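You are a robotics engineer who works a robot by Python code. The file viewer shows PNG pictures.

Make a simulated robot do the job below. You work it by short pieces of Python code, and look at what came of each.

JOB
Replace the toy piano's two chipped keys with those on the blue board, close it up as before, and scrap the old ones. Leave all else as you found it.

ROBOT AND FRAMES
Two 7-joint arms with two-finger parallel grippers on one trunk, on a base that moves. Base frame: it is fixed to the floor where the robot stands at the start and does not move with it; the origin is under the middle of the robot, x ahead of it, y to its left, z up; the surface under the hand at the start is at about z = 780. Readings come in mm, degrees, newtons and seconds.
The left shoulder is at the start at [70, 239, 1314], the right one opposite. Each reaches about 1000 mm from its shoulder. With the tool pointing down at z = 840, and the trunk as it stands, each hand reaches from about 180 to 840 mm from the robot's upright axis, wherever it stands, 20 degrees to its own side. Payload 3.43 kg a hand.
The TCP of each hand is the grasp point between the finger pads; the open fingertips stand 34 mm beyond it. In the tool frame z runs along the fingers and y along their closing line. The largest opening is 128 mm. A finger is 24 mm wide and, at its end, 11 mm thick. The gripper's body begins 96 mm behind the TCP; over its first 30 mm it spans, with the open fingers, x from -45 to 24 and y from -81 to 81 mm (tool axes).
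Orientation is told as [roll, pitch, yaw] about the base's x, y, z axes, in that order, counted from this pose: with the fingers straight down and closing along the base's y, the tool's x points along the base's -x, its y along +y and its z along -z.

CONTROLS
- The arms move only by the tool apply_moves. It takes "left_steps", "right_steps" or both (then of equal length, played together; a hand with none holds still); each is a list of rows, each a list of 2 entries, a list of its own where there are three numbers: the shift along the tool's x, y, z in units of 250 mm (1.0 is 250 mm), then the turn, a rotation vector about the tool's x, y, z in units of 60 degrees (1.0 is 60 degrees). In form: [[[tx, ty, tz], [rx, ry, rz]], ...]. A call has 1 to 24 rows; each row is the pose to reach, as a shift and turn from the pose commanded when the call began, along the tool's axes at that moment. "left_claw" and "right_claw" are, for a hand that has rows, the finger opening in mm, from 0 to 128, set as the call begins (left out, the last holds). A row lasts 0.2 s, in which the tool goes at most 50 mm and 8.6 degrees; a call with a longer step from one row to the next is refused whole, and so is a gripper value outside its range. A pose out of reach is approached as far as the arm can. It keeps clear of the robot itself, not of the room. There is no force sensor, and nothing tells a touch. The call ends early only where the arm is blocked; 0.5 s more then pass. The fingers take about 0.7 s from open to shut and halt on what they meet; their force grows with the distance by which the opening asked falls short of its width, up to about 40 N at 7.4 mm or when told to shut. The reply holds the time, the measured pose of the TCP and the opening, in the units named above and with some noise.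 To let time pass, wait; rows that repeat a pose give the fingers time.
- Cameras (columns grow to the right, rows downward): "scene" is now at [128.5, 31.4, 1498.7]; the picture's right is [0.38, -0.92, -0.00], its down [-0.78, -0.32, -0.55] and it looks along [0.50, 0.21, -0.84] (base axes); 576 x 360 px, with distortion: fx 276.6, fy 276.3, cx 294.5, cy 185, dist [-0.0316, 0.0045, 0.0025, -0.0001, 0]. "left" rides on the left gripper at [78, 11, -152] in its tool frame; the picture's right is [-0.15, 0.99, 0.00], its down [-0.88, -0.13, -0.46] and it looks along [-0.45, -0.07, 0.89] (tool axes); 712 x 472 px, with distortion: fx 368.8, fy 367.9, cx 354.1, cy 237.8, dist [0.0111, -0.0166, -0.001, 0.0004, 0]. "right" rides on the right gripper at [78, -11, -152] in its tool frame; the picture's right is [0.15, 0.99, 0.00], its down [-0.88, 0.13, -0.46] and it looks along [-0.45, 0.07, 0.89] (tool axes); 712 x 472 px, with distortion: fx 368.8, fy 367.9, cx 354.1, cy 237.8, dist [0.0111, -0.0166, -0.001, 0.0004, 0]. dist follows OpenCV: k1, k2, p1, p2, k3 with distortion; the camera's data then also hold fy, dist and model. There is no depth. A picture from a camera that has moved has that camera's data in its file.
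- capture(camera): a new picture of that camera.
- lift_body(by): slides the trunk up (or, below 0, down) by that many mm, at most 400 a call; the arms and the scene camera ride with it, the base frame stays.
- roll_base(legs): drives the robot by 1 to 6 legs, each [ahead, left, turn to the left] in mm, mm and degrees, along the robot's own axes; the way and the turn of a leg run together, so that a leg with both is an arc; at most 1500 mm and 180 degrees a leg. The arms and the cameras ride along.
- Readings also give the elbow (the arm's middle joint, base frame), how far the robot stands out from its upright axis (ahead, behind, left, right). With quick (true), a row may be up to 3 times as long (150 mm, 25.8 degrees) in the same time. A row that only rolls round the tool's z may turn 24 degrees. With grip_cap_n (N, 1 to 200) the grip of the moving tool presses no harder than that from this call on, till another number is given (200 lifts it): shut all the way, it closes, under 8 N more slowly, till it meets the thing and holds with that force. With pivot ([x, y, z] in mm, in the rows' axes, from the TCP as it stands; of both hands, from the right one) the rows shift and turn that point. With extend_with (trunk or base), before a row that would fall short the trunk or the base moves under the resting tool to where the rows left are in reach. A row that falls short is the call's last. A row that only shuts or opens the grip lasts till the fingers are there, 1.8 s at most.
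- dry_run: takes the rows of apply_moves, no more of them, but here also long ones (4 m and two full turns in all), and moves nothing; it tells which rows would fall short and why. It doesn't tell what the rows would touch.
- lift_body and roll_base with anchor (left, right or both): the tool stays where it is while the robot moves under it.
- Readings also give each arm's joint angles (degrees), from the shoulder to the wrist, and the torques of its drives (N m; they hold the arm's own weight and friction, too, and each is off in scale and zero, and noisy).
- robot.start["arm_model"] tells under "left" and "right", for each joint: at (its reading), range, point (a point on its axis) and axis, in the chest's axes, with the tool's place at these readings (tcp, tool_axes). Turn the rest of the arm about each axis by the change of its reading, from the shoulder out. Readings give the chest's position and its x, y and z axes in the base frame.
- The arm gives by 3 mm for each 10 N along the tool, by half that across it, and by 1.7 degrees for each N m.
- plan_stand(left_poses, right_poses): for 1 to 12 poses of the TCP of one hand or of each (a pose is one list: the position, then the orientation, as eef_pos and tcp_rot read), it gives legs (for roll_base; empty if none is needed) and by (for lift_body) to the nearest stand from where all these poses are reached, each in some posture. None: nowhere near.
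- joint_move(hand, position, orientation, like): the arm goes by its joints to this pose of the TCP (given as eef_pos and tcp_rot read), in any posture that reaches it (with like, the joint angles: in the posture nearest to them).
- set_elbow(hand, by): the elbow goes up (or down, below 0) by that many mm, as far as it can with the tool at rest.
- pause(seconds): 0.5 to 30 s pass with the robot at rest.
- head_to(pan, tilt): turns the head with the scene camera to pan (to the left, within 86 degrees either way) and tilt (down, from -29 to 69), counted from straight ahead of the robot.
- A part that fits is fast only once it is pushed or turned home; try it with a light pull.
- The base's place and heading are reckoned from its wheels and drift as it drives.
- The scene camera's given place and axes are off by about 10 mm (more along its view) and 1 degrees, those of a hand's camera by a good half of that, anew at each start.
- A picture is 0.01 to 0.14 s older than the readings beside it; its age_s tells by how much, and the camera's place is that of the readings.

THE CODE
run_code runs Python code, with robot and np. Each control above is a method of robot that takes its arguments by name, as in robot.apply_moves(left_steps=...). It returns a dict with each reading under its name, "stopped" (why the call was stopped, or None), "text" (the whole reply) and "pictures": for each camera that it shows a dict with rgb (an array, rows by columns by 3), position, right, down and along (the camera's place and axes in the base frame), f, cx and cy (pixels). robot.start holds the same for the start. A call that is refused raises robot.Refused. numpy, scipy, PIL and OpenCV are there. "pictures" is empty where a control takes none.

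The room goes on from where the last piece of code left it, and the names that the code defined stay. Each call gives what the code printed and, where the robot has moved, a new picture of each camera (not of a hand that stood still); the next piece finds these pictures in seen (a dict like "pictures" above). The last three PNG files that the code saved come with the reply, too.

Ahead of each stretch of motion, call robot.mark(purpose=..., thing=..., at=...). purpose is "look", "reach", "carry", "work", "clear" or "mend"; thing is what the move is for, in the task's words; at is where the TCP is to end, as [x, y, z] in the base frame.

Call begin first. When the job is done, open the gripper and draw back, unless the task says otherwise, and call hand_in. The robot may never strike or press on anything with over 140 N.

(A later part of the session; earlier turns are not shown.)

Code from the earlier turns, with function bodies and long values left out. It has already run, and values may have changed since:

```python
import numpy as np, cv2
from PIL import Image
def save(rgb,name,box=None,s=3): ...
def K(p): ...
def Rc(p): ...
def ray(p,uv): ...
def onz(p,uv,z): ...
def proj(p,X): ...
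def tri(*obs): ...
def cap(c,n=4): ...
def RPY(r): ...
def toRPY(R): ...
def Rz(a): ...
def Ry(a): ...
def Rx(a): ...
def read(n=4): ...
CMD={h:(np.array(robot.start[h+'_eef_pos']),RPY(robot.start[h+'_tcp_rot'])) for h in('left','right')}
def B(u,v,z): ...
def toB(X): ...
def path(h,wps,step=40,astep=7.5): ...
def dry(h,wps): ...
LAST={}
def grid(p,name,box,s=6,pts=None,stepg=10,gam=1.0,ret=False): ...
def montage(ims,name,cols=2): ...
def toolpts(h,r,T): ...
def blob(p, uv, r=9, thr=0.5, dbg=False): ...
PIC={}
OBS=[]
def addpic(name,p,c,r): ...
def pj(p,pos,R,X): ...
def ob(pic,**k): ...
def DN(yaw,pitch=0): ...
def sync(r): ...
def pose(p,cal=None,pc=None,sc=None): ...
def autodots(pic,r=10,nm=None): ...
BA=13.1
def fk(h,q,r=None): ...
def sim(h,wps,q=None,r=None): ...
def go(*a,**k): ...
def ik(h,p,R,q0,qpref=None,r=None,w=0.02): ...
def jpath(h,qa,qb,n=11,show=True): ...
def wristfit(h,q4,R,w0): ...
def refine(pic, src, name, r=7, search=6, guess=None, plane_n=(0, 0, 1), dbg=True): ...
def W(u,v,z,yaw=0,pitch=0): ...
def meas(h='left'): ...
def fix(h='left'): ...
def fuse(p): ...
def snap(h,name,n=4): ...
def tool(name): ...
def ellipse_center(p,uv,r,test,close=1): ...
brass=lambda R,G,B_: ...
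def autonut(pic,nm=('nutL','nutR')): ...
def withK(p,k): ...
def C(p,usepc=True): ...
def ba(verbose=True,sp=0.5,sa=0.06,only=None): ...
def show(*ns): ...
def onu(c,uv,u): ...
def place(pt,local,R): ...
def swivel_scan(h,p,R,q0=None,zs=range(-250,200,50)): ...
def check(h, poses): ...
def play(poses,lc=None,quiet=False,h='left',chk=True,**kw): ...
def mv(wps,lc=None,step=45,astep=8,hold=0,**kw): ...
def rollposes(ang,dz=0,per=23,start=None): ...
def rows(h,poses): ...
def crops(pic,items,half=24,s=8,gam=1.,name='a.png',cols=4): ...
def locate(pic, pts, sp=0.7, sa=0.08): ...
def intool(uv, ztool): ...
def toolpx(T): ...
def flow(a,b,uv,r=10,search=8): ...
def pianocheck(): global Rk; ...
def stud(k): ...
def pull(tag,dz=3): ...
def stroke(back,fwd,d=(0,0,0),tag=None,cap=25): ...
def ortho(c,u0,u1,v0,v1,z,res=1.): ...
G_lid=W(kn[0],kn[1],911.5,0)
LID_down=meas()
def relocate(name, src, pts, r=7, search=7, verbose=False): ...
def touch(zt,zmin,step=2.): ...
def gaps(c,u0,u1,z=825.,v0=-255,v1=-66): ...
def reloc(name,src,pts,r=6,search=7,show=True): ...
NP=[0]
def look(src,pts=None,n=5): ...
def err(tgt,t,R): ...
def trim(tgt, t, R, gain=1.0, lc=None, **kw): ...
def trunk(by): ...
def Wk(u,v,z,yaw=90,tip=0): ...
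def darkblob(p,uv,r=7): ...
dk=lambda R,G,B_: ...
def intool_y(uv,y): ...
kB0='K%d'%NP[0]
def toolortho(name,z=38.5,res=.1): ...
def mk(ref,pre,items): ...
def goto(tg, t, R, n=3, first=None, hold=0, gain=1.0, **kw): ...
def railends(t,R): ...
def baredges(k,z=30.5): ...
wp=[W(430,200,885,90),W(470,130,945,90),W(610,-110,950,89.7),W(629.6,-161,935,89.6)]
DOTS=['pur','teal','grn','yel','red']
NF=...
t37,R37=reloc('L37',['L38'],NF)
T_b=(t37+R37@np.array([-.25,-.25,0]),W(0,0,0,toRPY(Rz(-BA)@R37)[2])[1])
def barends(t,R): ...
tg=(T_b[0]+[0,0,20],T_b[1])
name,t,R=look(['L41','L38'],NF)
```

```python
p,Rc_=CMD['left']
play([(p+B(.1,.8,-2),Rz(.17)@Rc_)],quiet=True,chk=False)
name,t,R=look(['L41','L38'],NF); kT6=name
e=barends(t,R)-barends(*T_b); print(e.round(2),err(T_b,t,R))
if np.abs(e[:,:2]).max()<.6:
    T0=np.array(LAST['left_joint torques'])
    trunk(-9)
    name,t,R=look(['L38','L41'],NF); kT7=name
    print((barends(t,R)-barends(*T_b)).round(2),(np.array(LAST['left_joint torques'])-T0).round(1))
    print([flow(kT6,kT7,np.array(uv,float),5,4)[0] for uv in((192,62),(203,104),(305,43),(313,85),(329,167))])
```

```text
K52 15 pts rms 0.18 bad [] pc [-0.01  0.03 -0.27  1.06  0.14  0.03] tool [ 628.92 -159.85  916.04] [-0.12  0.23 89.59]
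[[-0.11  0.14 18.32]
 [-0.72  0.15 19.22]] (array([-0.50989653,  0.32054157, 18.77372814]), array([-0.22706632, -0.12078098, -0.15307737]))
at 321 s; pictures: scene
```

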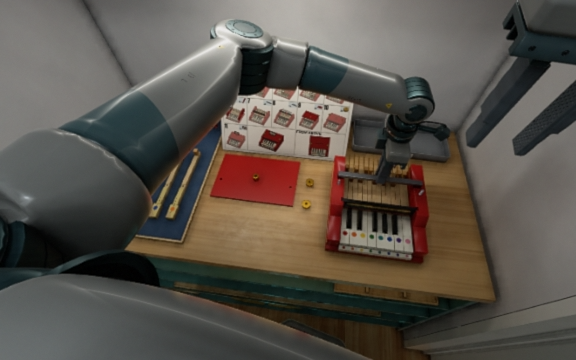

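```python
p,Rc_=CMD['left']
play([(p+B(.7,0,-.8),Rz(.1)@Rc_)],quiet=True,chk=False)
name,t,R=look(['L41','L38'],NF); kT6=name
e=barends(t,R)-barends(*T_b); print(e.round(2),err(T_b,t,R))
if e[:,0].min()>-.45 and e[:,0].max()<.9 and np.abs(e[:,1]).max()<.7:
    T0=np.array(LAST['left_joint torques'])
    trunk(-8)
    name,t,R=look(['L38','L41'],NF); kT7=name
    print((barends(t,R)-barends(*T_b)).round(2),(np.array(LAST['left_joint torques'])-T0).round(1))
    print([flow(kT6,kT7,np.array(uv,float),5,4)[0] for uv in((192,62),(203,104),(305,43),(313,85),(329,167))])
```

```text
K53 15 pts rms 0.22 bad [] pc [-0.02  0.01 -0.09  0.66 -0.35  0.3 ] tool [ 629.95 -159.94  915.79] [-8.000e-02  2.400e-01  8.977e+01]
[[ 0.52  0.05 18.06]
 [ 0.64  0.05 19.  ]] (array([ 0.519073  ,  0.23164588, 18.52646455]), array([-0.23745381, -0.07827755,  0.02933356]))
trunk -8 t 322.6 stopped None chest dz -10.0 B [ 630.2 -159.8  906.7] tq [32.64, -3.81, 12.85, 4.04, 0.2, -0.12, 0.7] travel [-794.0, 146.0]
K54 15 pts rms 0.14 bad [] pc [ 0.   -0.02 -0.35  0.53 -0.6   0.88] tool [ 629.65 -160.75  907.69] [-4.000e-02  2.900e-01  8.997e+01]
[[-0.2  -0.8   9.86]
 [ 0.7  -0.8  10.99]] [ 1.4  0.   0.6 -0.3 -0.1 -0.3  0. ]
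[array([-0.5,  0. ]), array([-0.375,  0.   ]), array([0., 0.]), array([-0.125,  0.125]), array([0., 0.])]
at 323 s; pictures: scene, right, left
```

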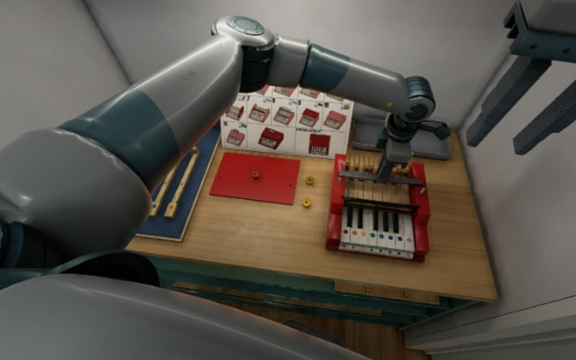

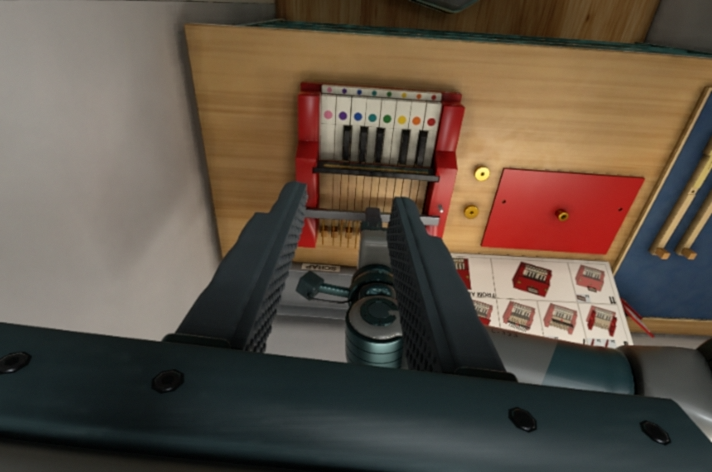

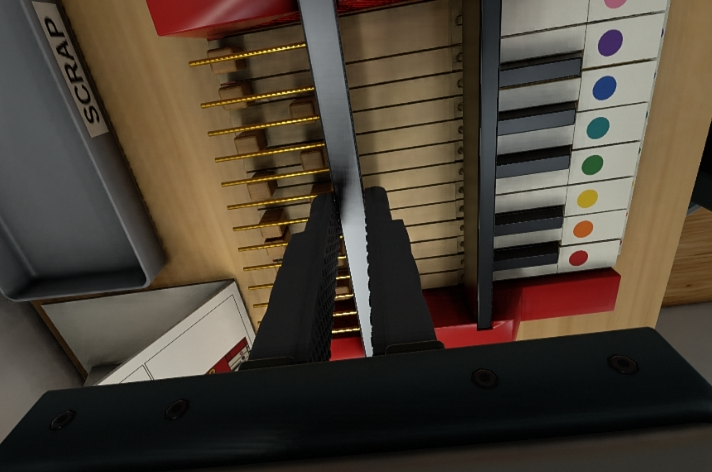

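```python
trunk(-10)
name,t,R=look(['L38','L41'],NF); kT8=name
print((barends(t,R)-barends(*T_b)).round(2),(np.array(LAST['left_joint torques'])-T0).round(1))
print([flow(kT6,kT8,np.array(uv,float),5,4)[0] for uv in((192,62),(203,104),(305,43),(313,85),(329,167))])
montage([grid(PIC[k],None,(130,0,400,200),3,None,20,0.7,True) for k in('L37',name)],'a.png',2)
```

```text
trunk -10 t 323.5 stopped None chest dz -9.1 B [ 630.4 -160.9  898.7] tq [30.42, -2.56, 11.09, 4.75, 0.13, -0.3, 0.77] travel [-784.0, 156.0]
K55 15 pts rms 0.12 bad [] pc [ 0.04  0.02 -0.27  0.39  0.03 -0.11] tool [ 629.93 -160.41  898.31] [-4.000e-02  6.000e-02  8.991e+01]
[[ 0.19 -0.29  0.92]
 [ 0.87 -0.29  1.17]] [-0.8  1.3 -1.2  0.4 -0.2 -0.4  0.1]
[array([ 0.  , -0.25]), array([-0.125, -0.25 ]), array([0.25, 0.  ]), array([0.125, 0.   ]), array([-0.125,  0.   ])]
at 324 s; pictures: scene, right, left, a.png
```

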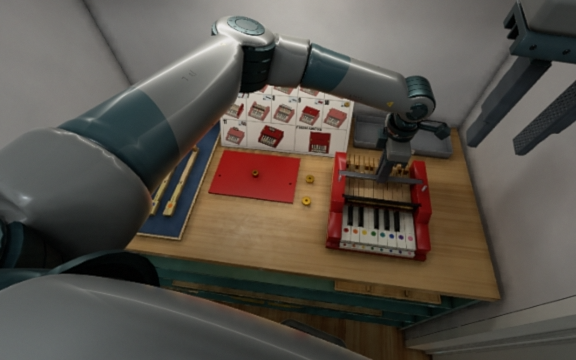

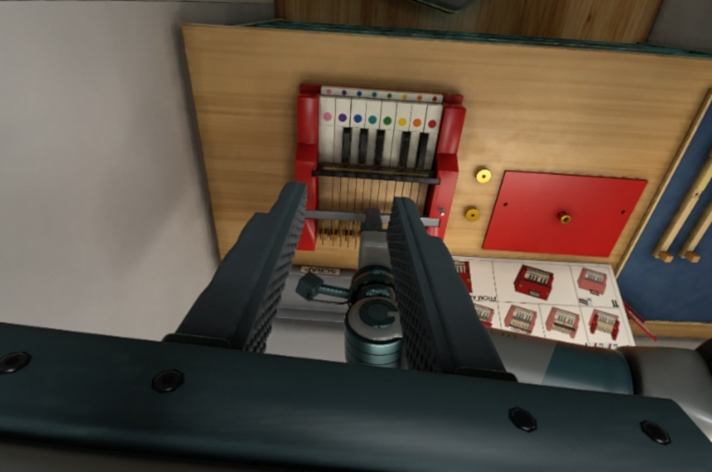

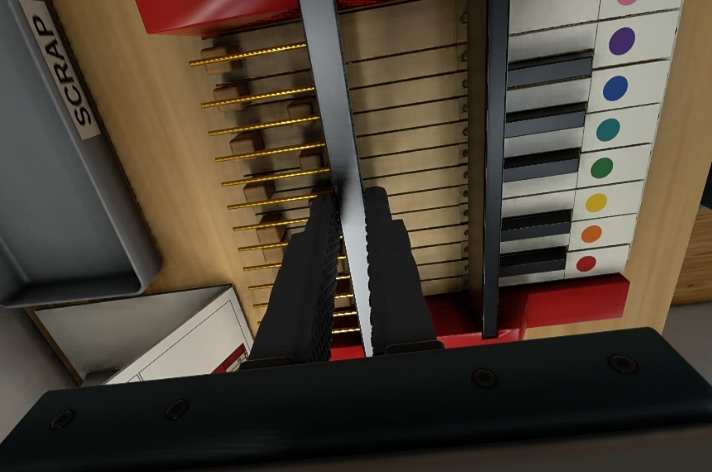

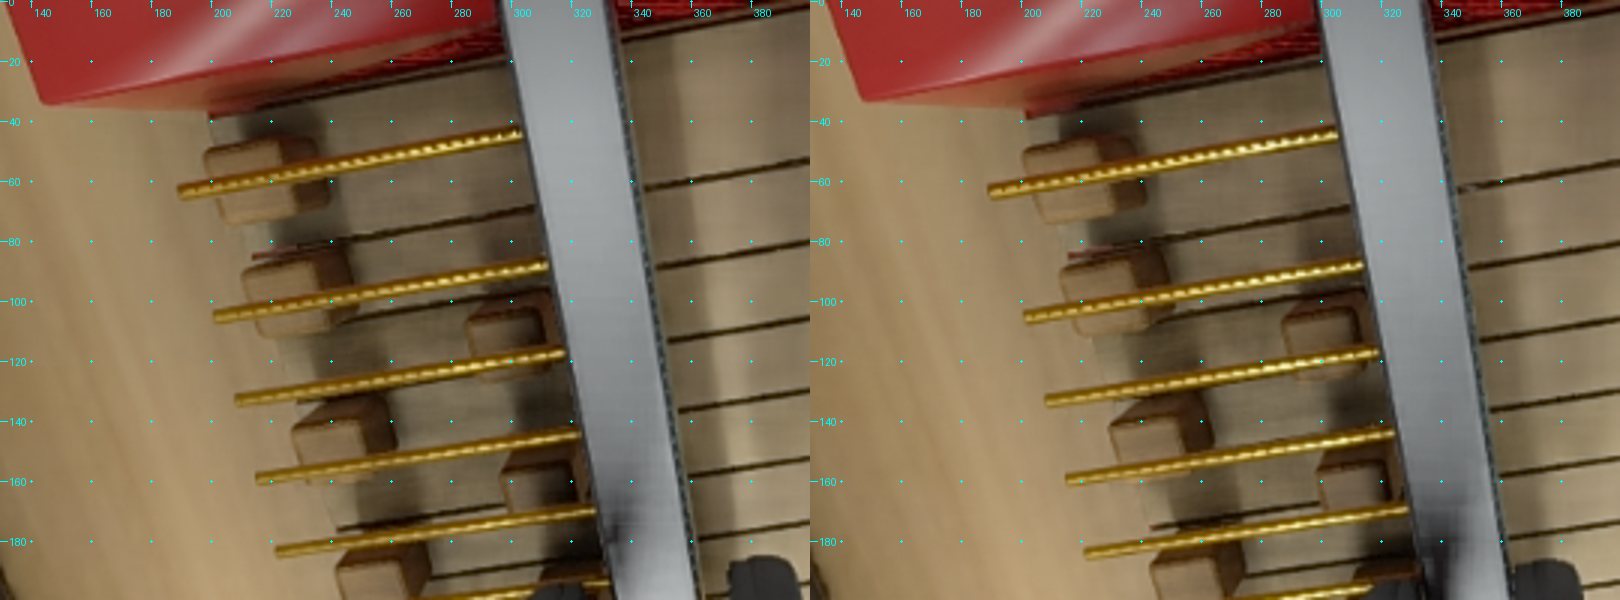

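```python
robot.mark(purpose="clear",thing="tone bar",at=[float(x) for x in B(630,-160.5,937)])
play([CMD['left']],lc=30,quiet=True)
trunk(40)
name,t,R=look(['L36','L38'],NF); kT9=name
montage([grid(PIC[k],None,(340,280,410,350),10,None,10,0.6,True) for k in('L36',name)]+[grid(PIC[k],None,(290,0,360,70),10,None,10,0.6,True) for k in('L36',name)],'a.png',2)
montage([Image.fromarray(PIC[k]['rgb']) for k in('L28','L29','L30','L31','L32','L33','L34','L35')],'b.png',2)
print([ (k,toB(tool(k)[0]).round(1),toRPY(Rz(-BA)@tool(k)[1]).round(2)) for k in('L28','L29','L30','L31','L32','L33','L34','L35')])
print(toB(LID_down[0]))
```

```text
trunk 40 t 325.4 stopped None chest dz 38.7 B [ 630.6 -160.7  937.1] tq [30.35, -3.38, 11.25, 4.06, 0.19, 0.12, 0.69] travel [-824.0, 116.0]
K56 15 pts rms 0.3 bad ['n0'] pc [-0.04  0.   -0.34 -0.01  0.31 -1.01] tool [ 629.95 -160.46  936.48] [-8.000e-02 -2.000e-02  8.994e+01]
[('L28', array([ 617.5, -161.2,  945. ]), array([ 0.22, -0.15, -0.2 ])), ('L29', array([ 618.5, -160.5,  910.7]), array([0.06, 0.26, 0.13])), ('L30', array([ 619.7, -160.7,  919. ]), array([-0.01,  0.2 ,  0.23])), ('L31', array([ 619.2, -160.9,  928.8]), array([0.06, 0.29, 0.27])), ('L32', array([ 619. , -162. ,  957.9]), array([0.03, 0.24, 0.24])), ('L33', array([640.3, 205.2, 822.6]), array([-0.07,  0.02,  0.14])), ('L34', array([640.4, 203.3, 822. ]), array([ 0.01, -0.28,  0.01])), ('L35', array([ 599.4, -149.5,  973.4]), array([-2.000e-02,  1.200e-01,  2.005e+01]))]
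[640.62477507 203.18936381 821.9       ]
at 325 s; pictures: scene, right, left, a.png, b.png
```

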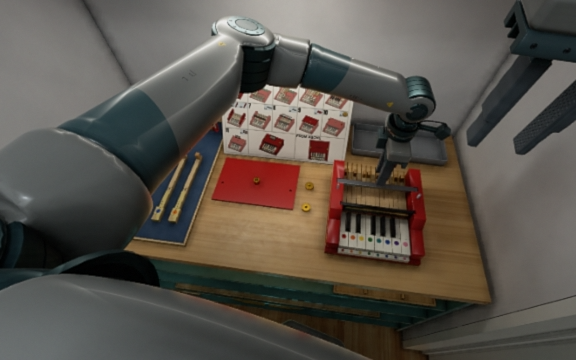

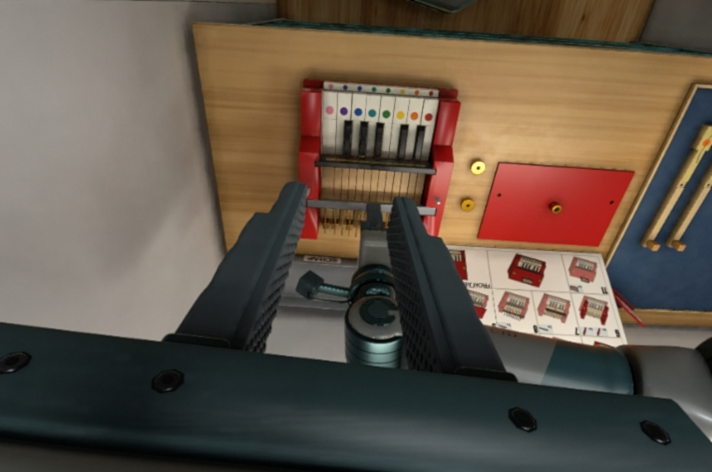

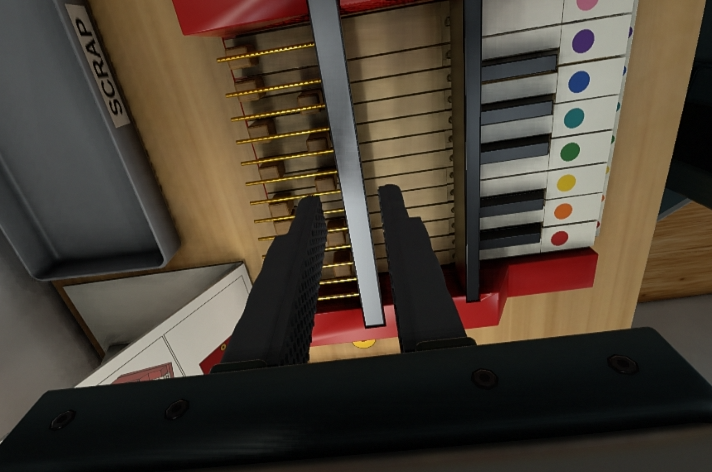

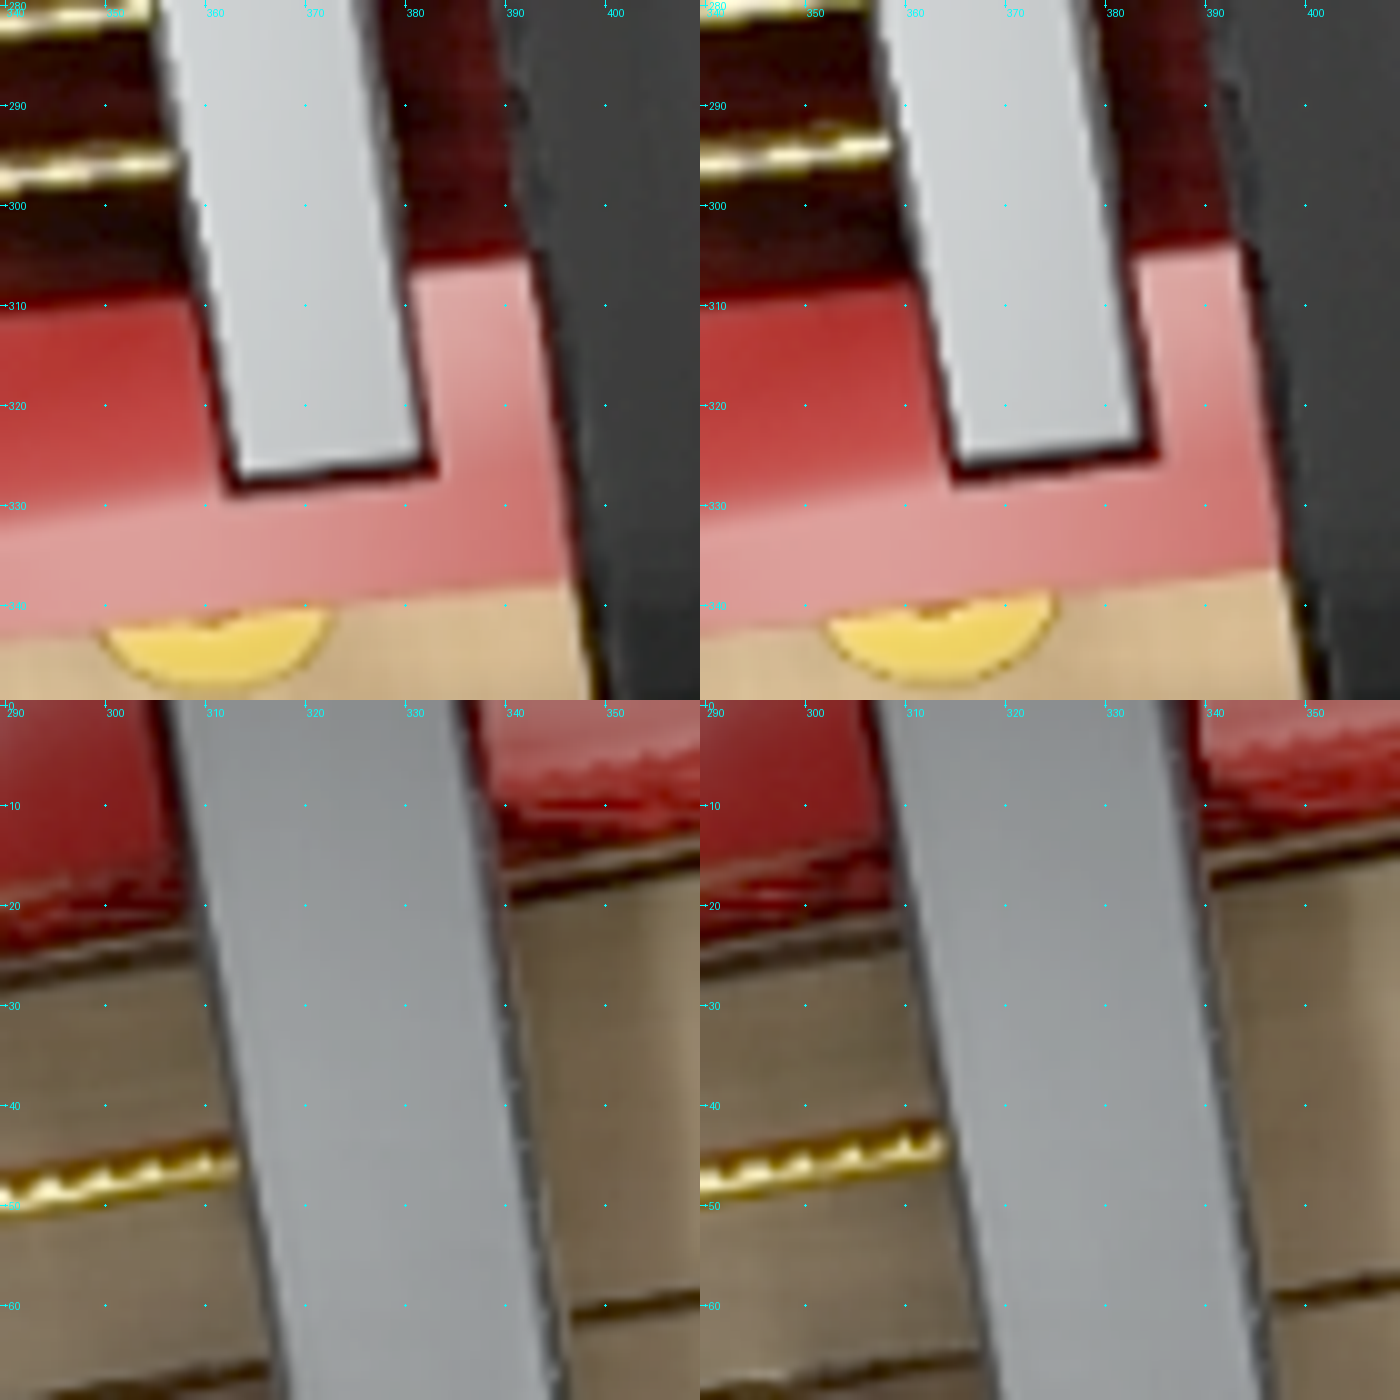

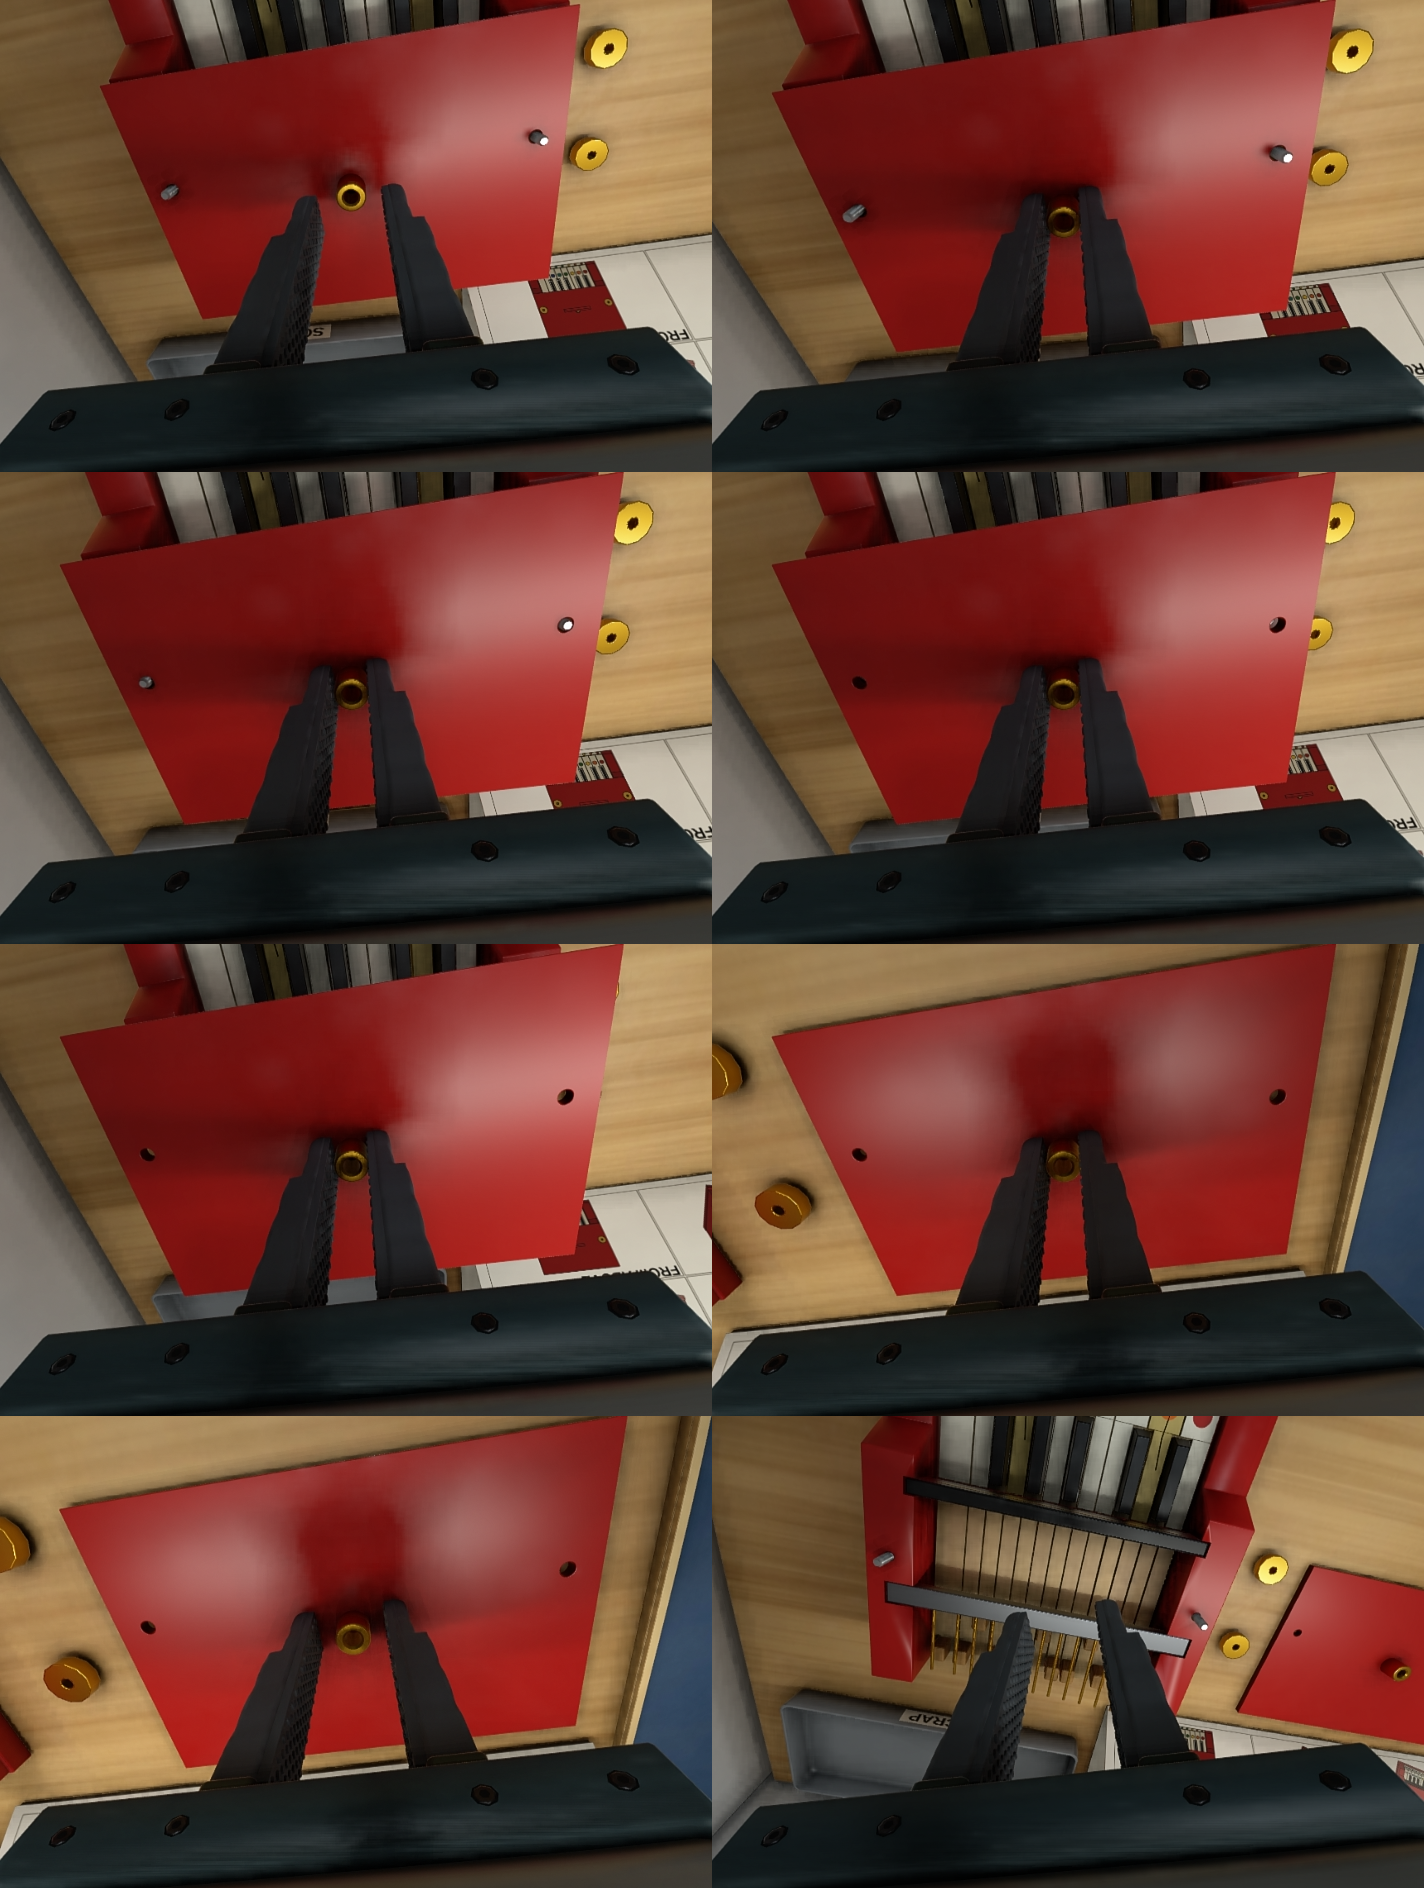

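```python
robot.mark(purpose="reach",thing="piano lid",at=[float(x) for x in B(640.3,204.5,822.3)])
fix()
wp=[W(632,-30,940,60),W(640,170,890,8),W(640.5,206,858,-.2)]
sim('left',wp)
mv(wp,lc=34,hold=1)
snap('left','K57',5); NP[0]=57
grid(PIC['L33'],'a.png',(0,0,712,400),2,None,20); grid(PIC['K57'],'b.png',(0,0,712,400),2,None,20); grid(PIC['L31'],'c.png',(0,0,712,400),2,None,20)
```

```text
left elbow v extreme 457.0 worst swivel 480.0 miss 0.0 dist 615.0 q end [  81.   49. -118.  100. -104.   57. -111.]
t 329.2 B [641.3 208.1 859.1] rpy [-0.2, -0.3, 13.2] err [0.8 2.1 1.1] [-0.1 -0.3  0.3] gap 34.8 q [81.7, 50.0, -117.8, 101.7, -104.5, 57.7, -109.5] elb [ 511.  464. 1285.] tq [24.47, -1.06, 9.66, 4.08, 0.34, 0.1, 0.66]
at 329 s; pictures: scene, left, a.png, b.png, c.png
```

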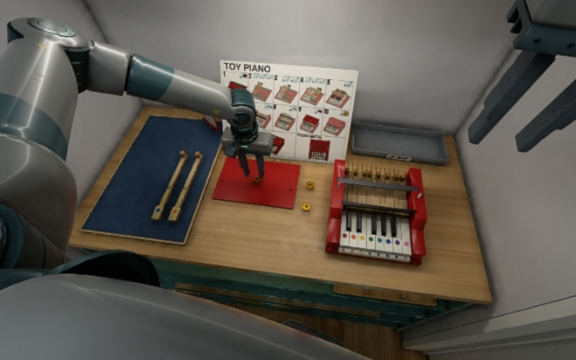

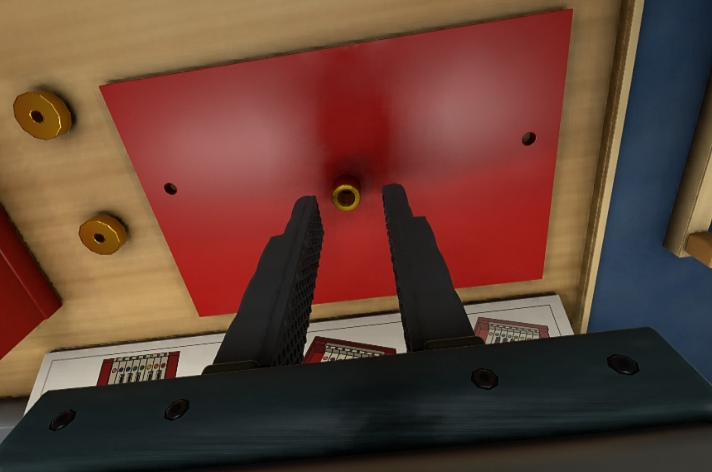

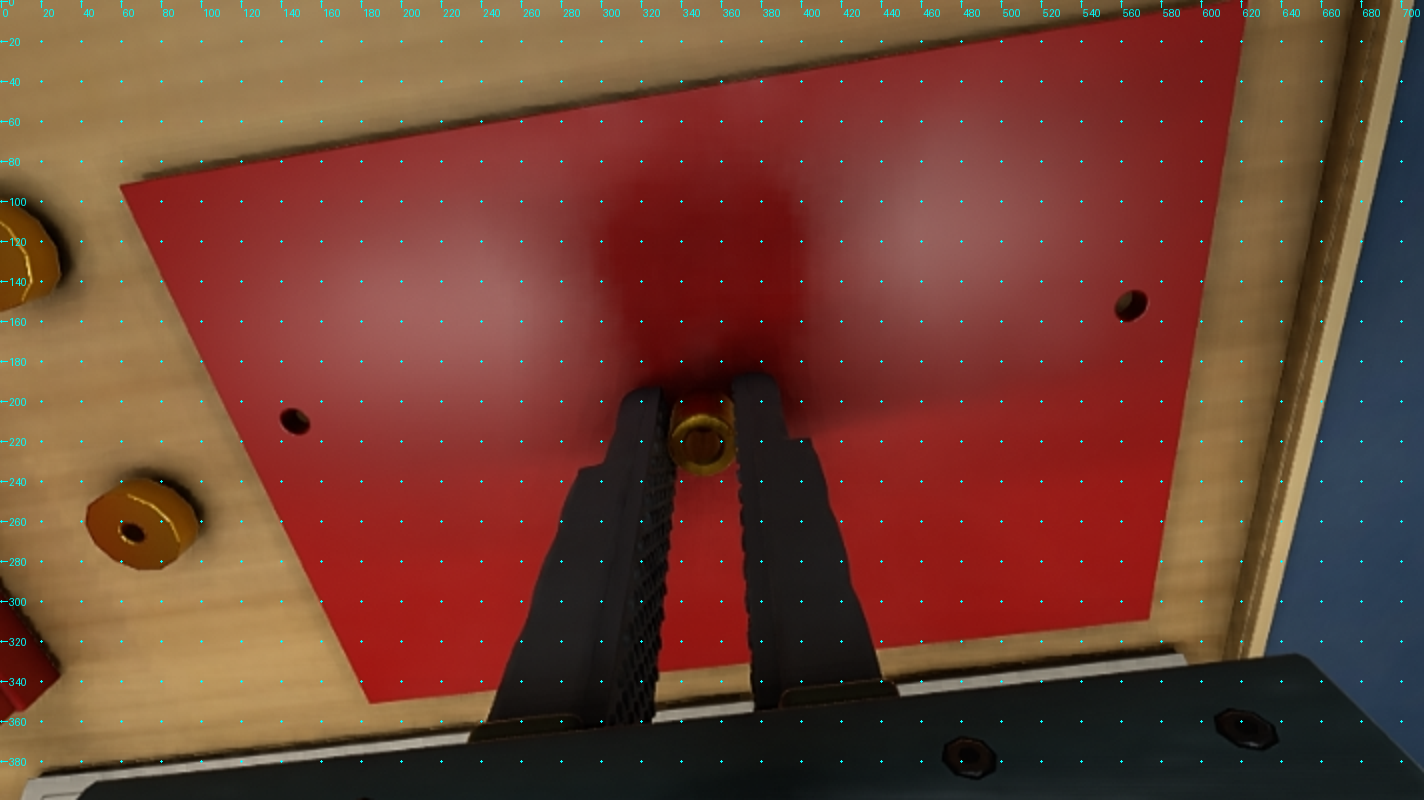

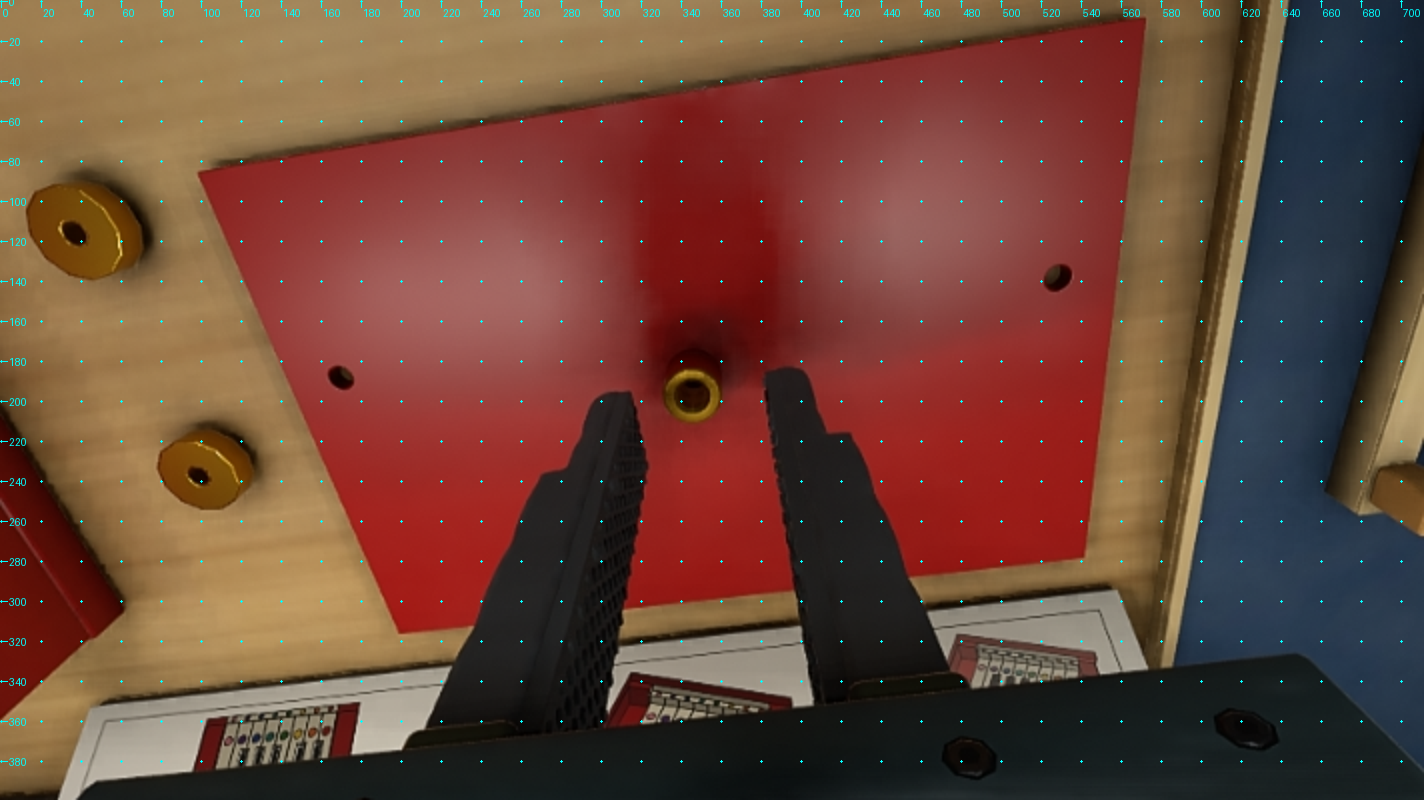

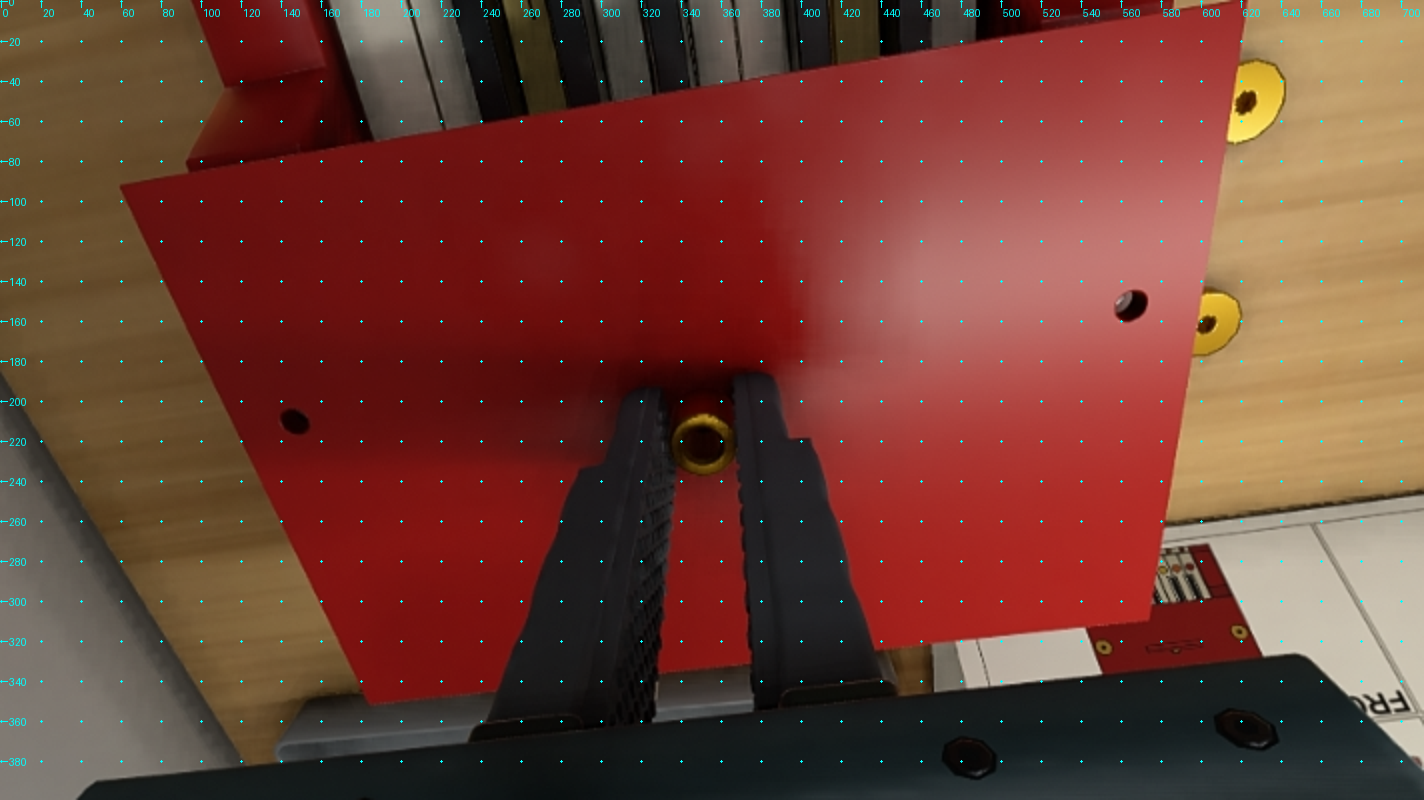

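```python
LF=mk('L33','l',[(59.5,92,785.8),(184,351,785.8),(574,309,785.8),(146.5,210,785.8),(565,152.5,785.8)])
t,R=reloc('K57',['L33'],LF,search=9)
t33,R33=tool('L33'); print(err((t33,R33),t,R))
goto((t33,R33),t,R,3,gain=.8)
name,t,R=look(['L33'],LF); kL1=name
print(err((t33,R33),t,R))
```

```text
K57 5 pts rms 0.13 bad [] pc [-0.02  0.03 -0.13 -1.83  0.26 -0.21] tool [639.71 209.24 859.01] [-0.2  -0.3   0.27]
(array([-0.62028458,  4.02958638, 36.43292837]), array([-0.1278424 , -0.31445181,  0.12483989]))
t 330.3 B [642.3 204.1 821.2] rpy [0.2, 0.4, 12.7] err [ 1.3  1.4 -0.4] [ 0.1  0.1 -0.1] gap 34.7 q [77.8, 47.3, -117.9, 97.3, -105.3, 55.3, -110.4] elb [ 516.  445. 1262.] tq [23.55, 0.8, 9.69, 4.68, 0.17, -0.02, 0.62]
K58 4 pts rms 0.07 bad [] pc [ 0.03 -0.01 -0.22 -1.94 -0.85  0.29] tool [639.45 204.24 822.02] [ 0.21  0.39 -0.2 ]
(array([-0.88095584, -0.97399544, -0.56349103]), array([ 0.27738549,  0.37196072, -0.34655717]))
at 330 s; pictures: scene, left
```

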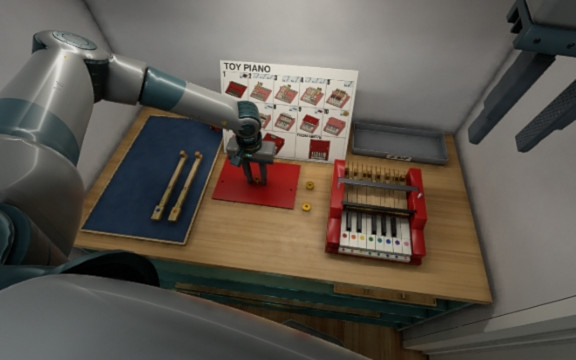

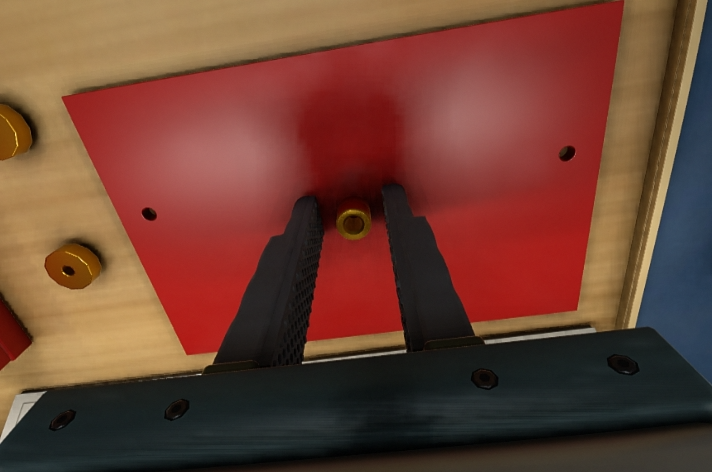

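```python
play([CMD['left']],lc=0,grip_cap_n=30)
robot.mark(purpose="carry",thing="piano lid",at=[float(x) for x in G_lid[0]])
fix()
wp=[W(641,204,870,0),W(636,150,950,0),W(621,-100,955,0),W(618.6,-160.8,942,0)]
mv(wp,hold=1,step=42)
snap('left','K59',5); NP[0]=59
LUV={k:[o[2] for o in OBS if o[0]=='L33' and o[1]==k][0] for k in LF}
print({k:flow('L31','K59',uv,7,8) for k,uv in LUV.items()})
grid(PIC['K59'],'a.png',(0,0,712,400),2,None,20); grid(PIC['L30'],'b.png',(0,0,712,400),2,None,20); grid(PIC['L32'],'c.png',(0,0,712,400),2,None,20)
```

```text
t 331.4 B [642.7 204.5 821.3] rpy [0.1, 0.3, 12.7] err [ 1.7  1.7 -0.3] [-0.  -0.  -0.1] gap 18.0 q [77.8, 47.1, -118.5, 97.0, -105.4, 54.6, -110.3] elb [ 517.  445. 1262.] tq [24.56, -0.93, 9.23, 5.25, 0.34, 0.12, 0.78]
t 335.4 B [ 618.1 -161.4  938.8] rpy [-0.2, -0.1, 13.2] err [-0.5 -0.6 -3.2] [-0.2 -0.1  0.1] gap 18.0 q [83.9, 7.7, -107.8, 82.5, -94.1, 70.5, -90.4] elb [ 578.  156. 1292.] tq [30.81, -2.53, 11.04, 3.95, 0.29, 0.03, 0.62]
{'l0': (array([-0.375,  5.   ]), 0.99), 'l1': (array([1.375, 1.375]), 0.86), 'l2': (array([ 1.625, -0.125]), 0.98), 'l3': (array([-0.5 ,  4.25]), 0.76), 'l4': (array([0.25, 0.  ]), 0.96)}
at 335 s; pictures: scene, left, a.png, b.png, c.png
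```

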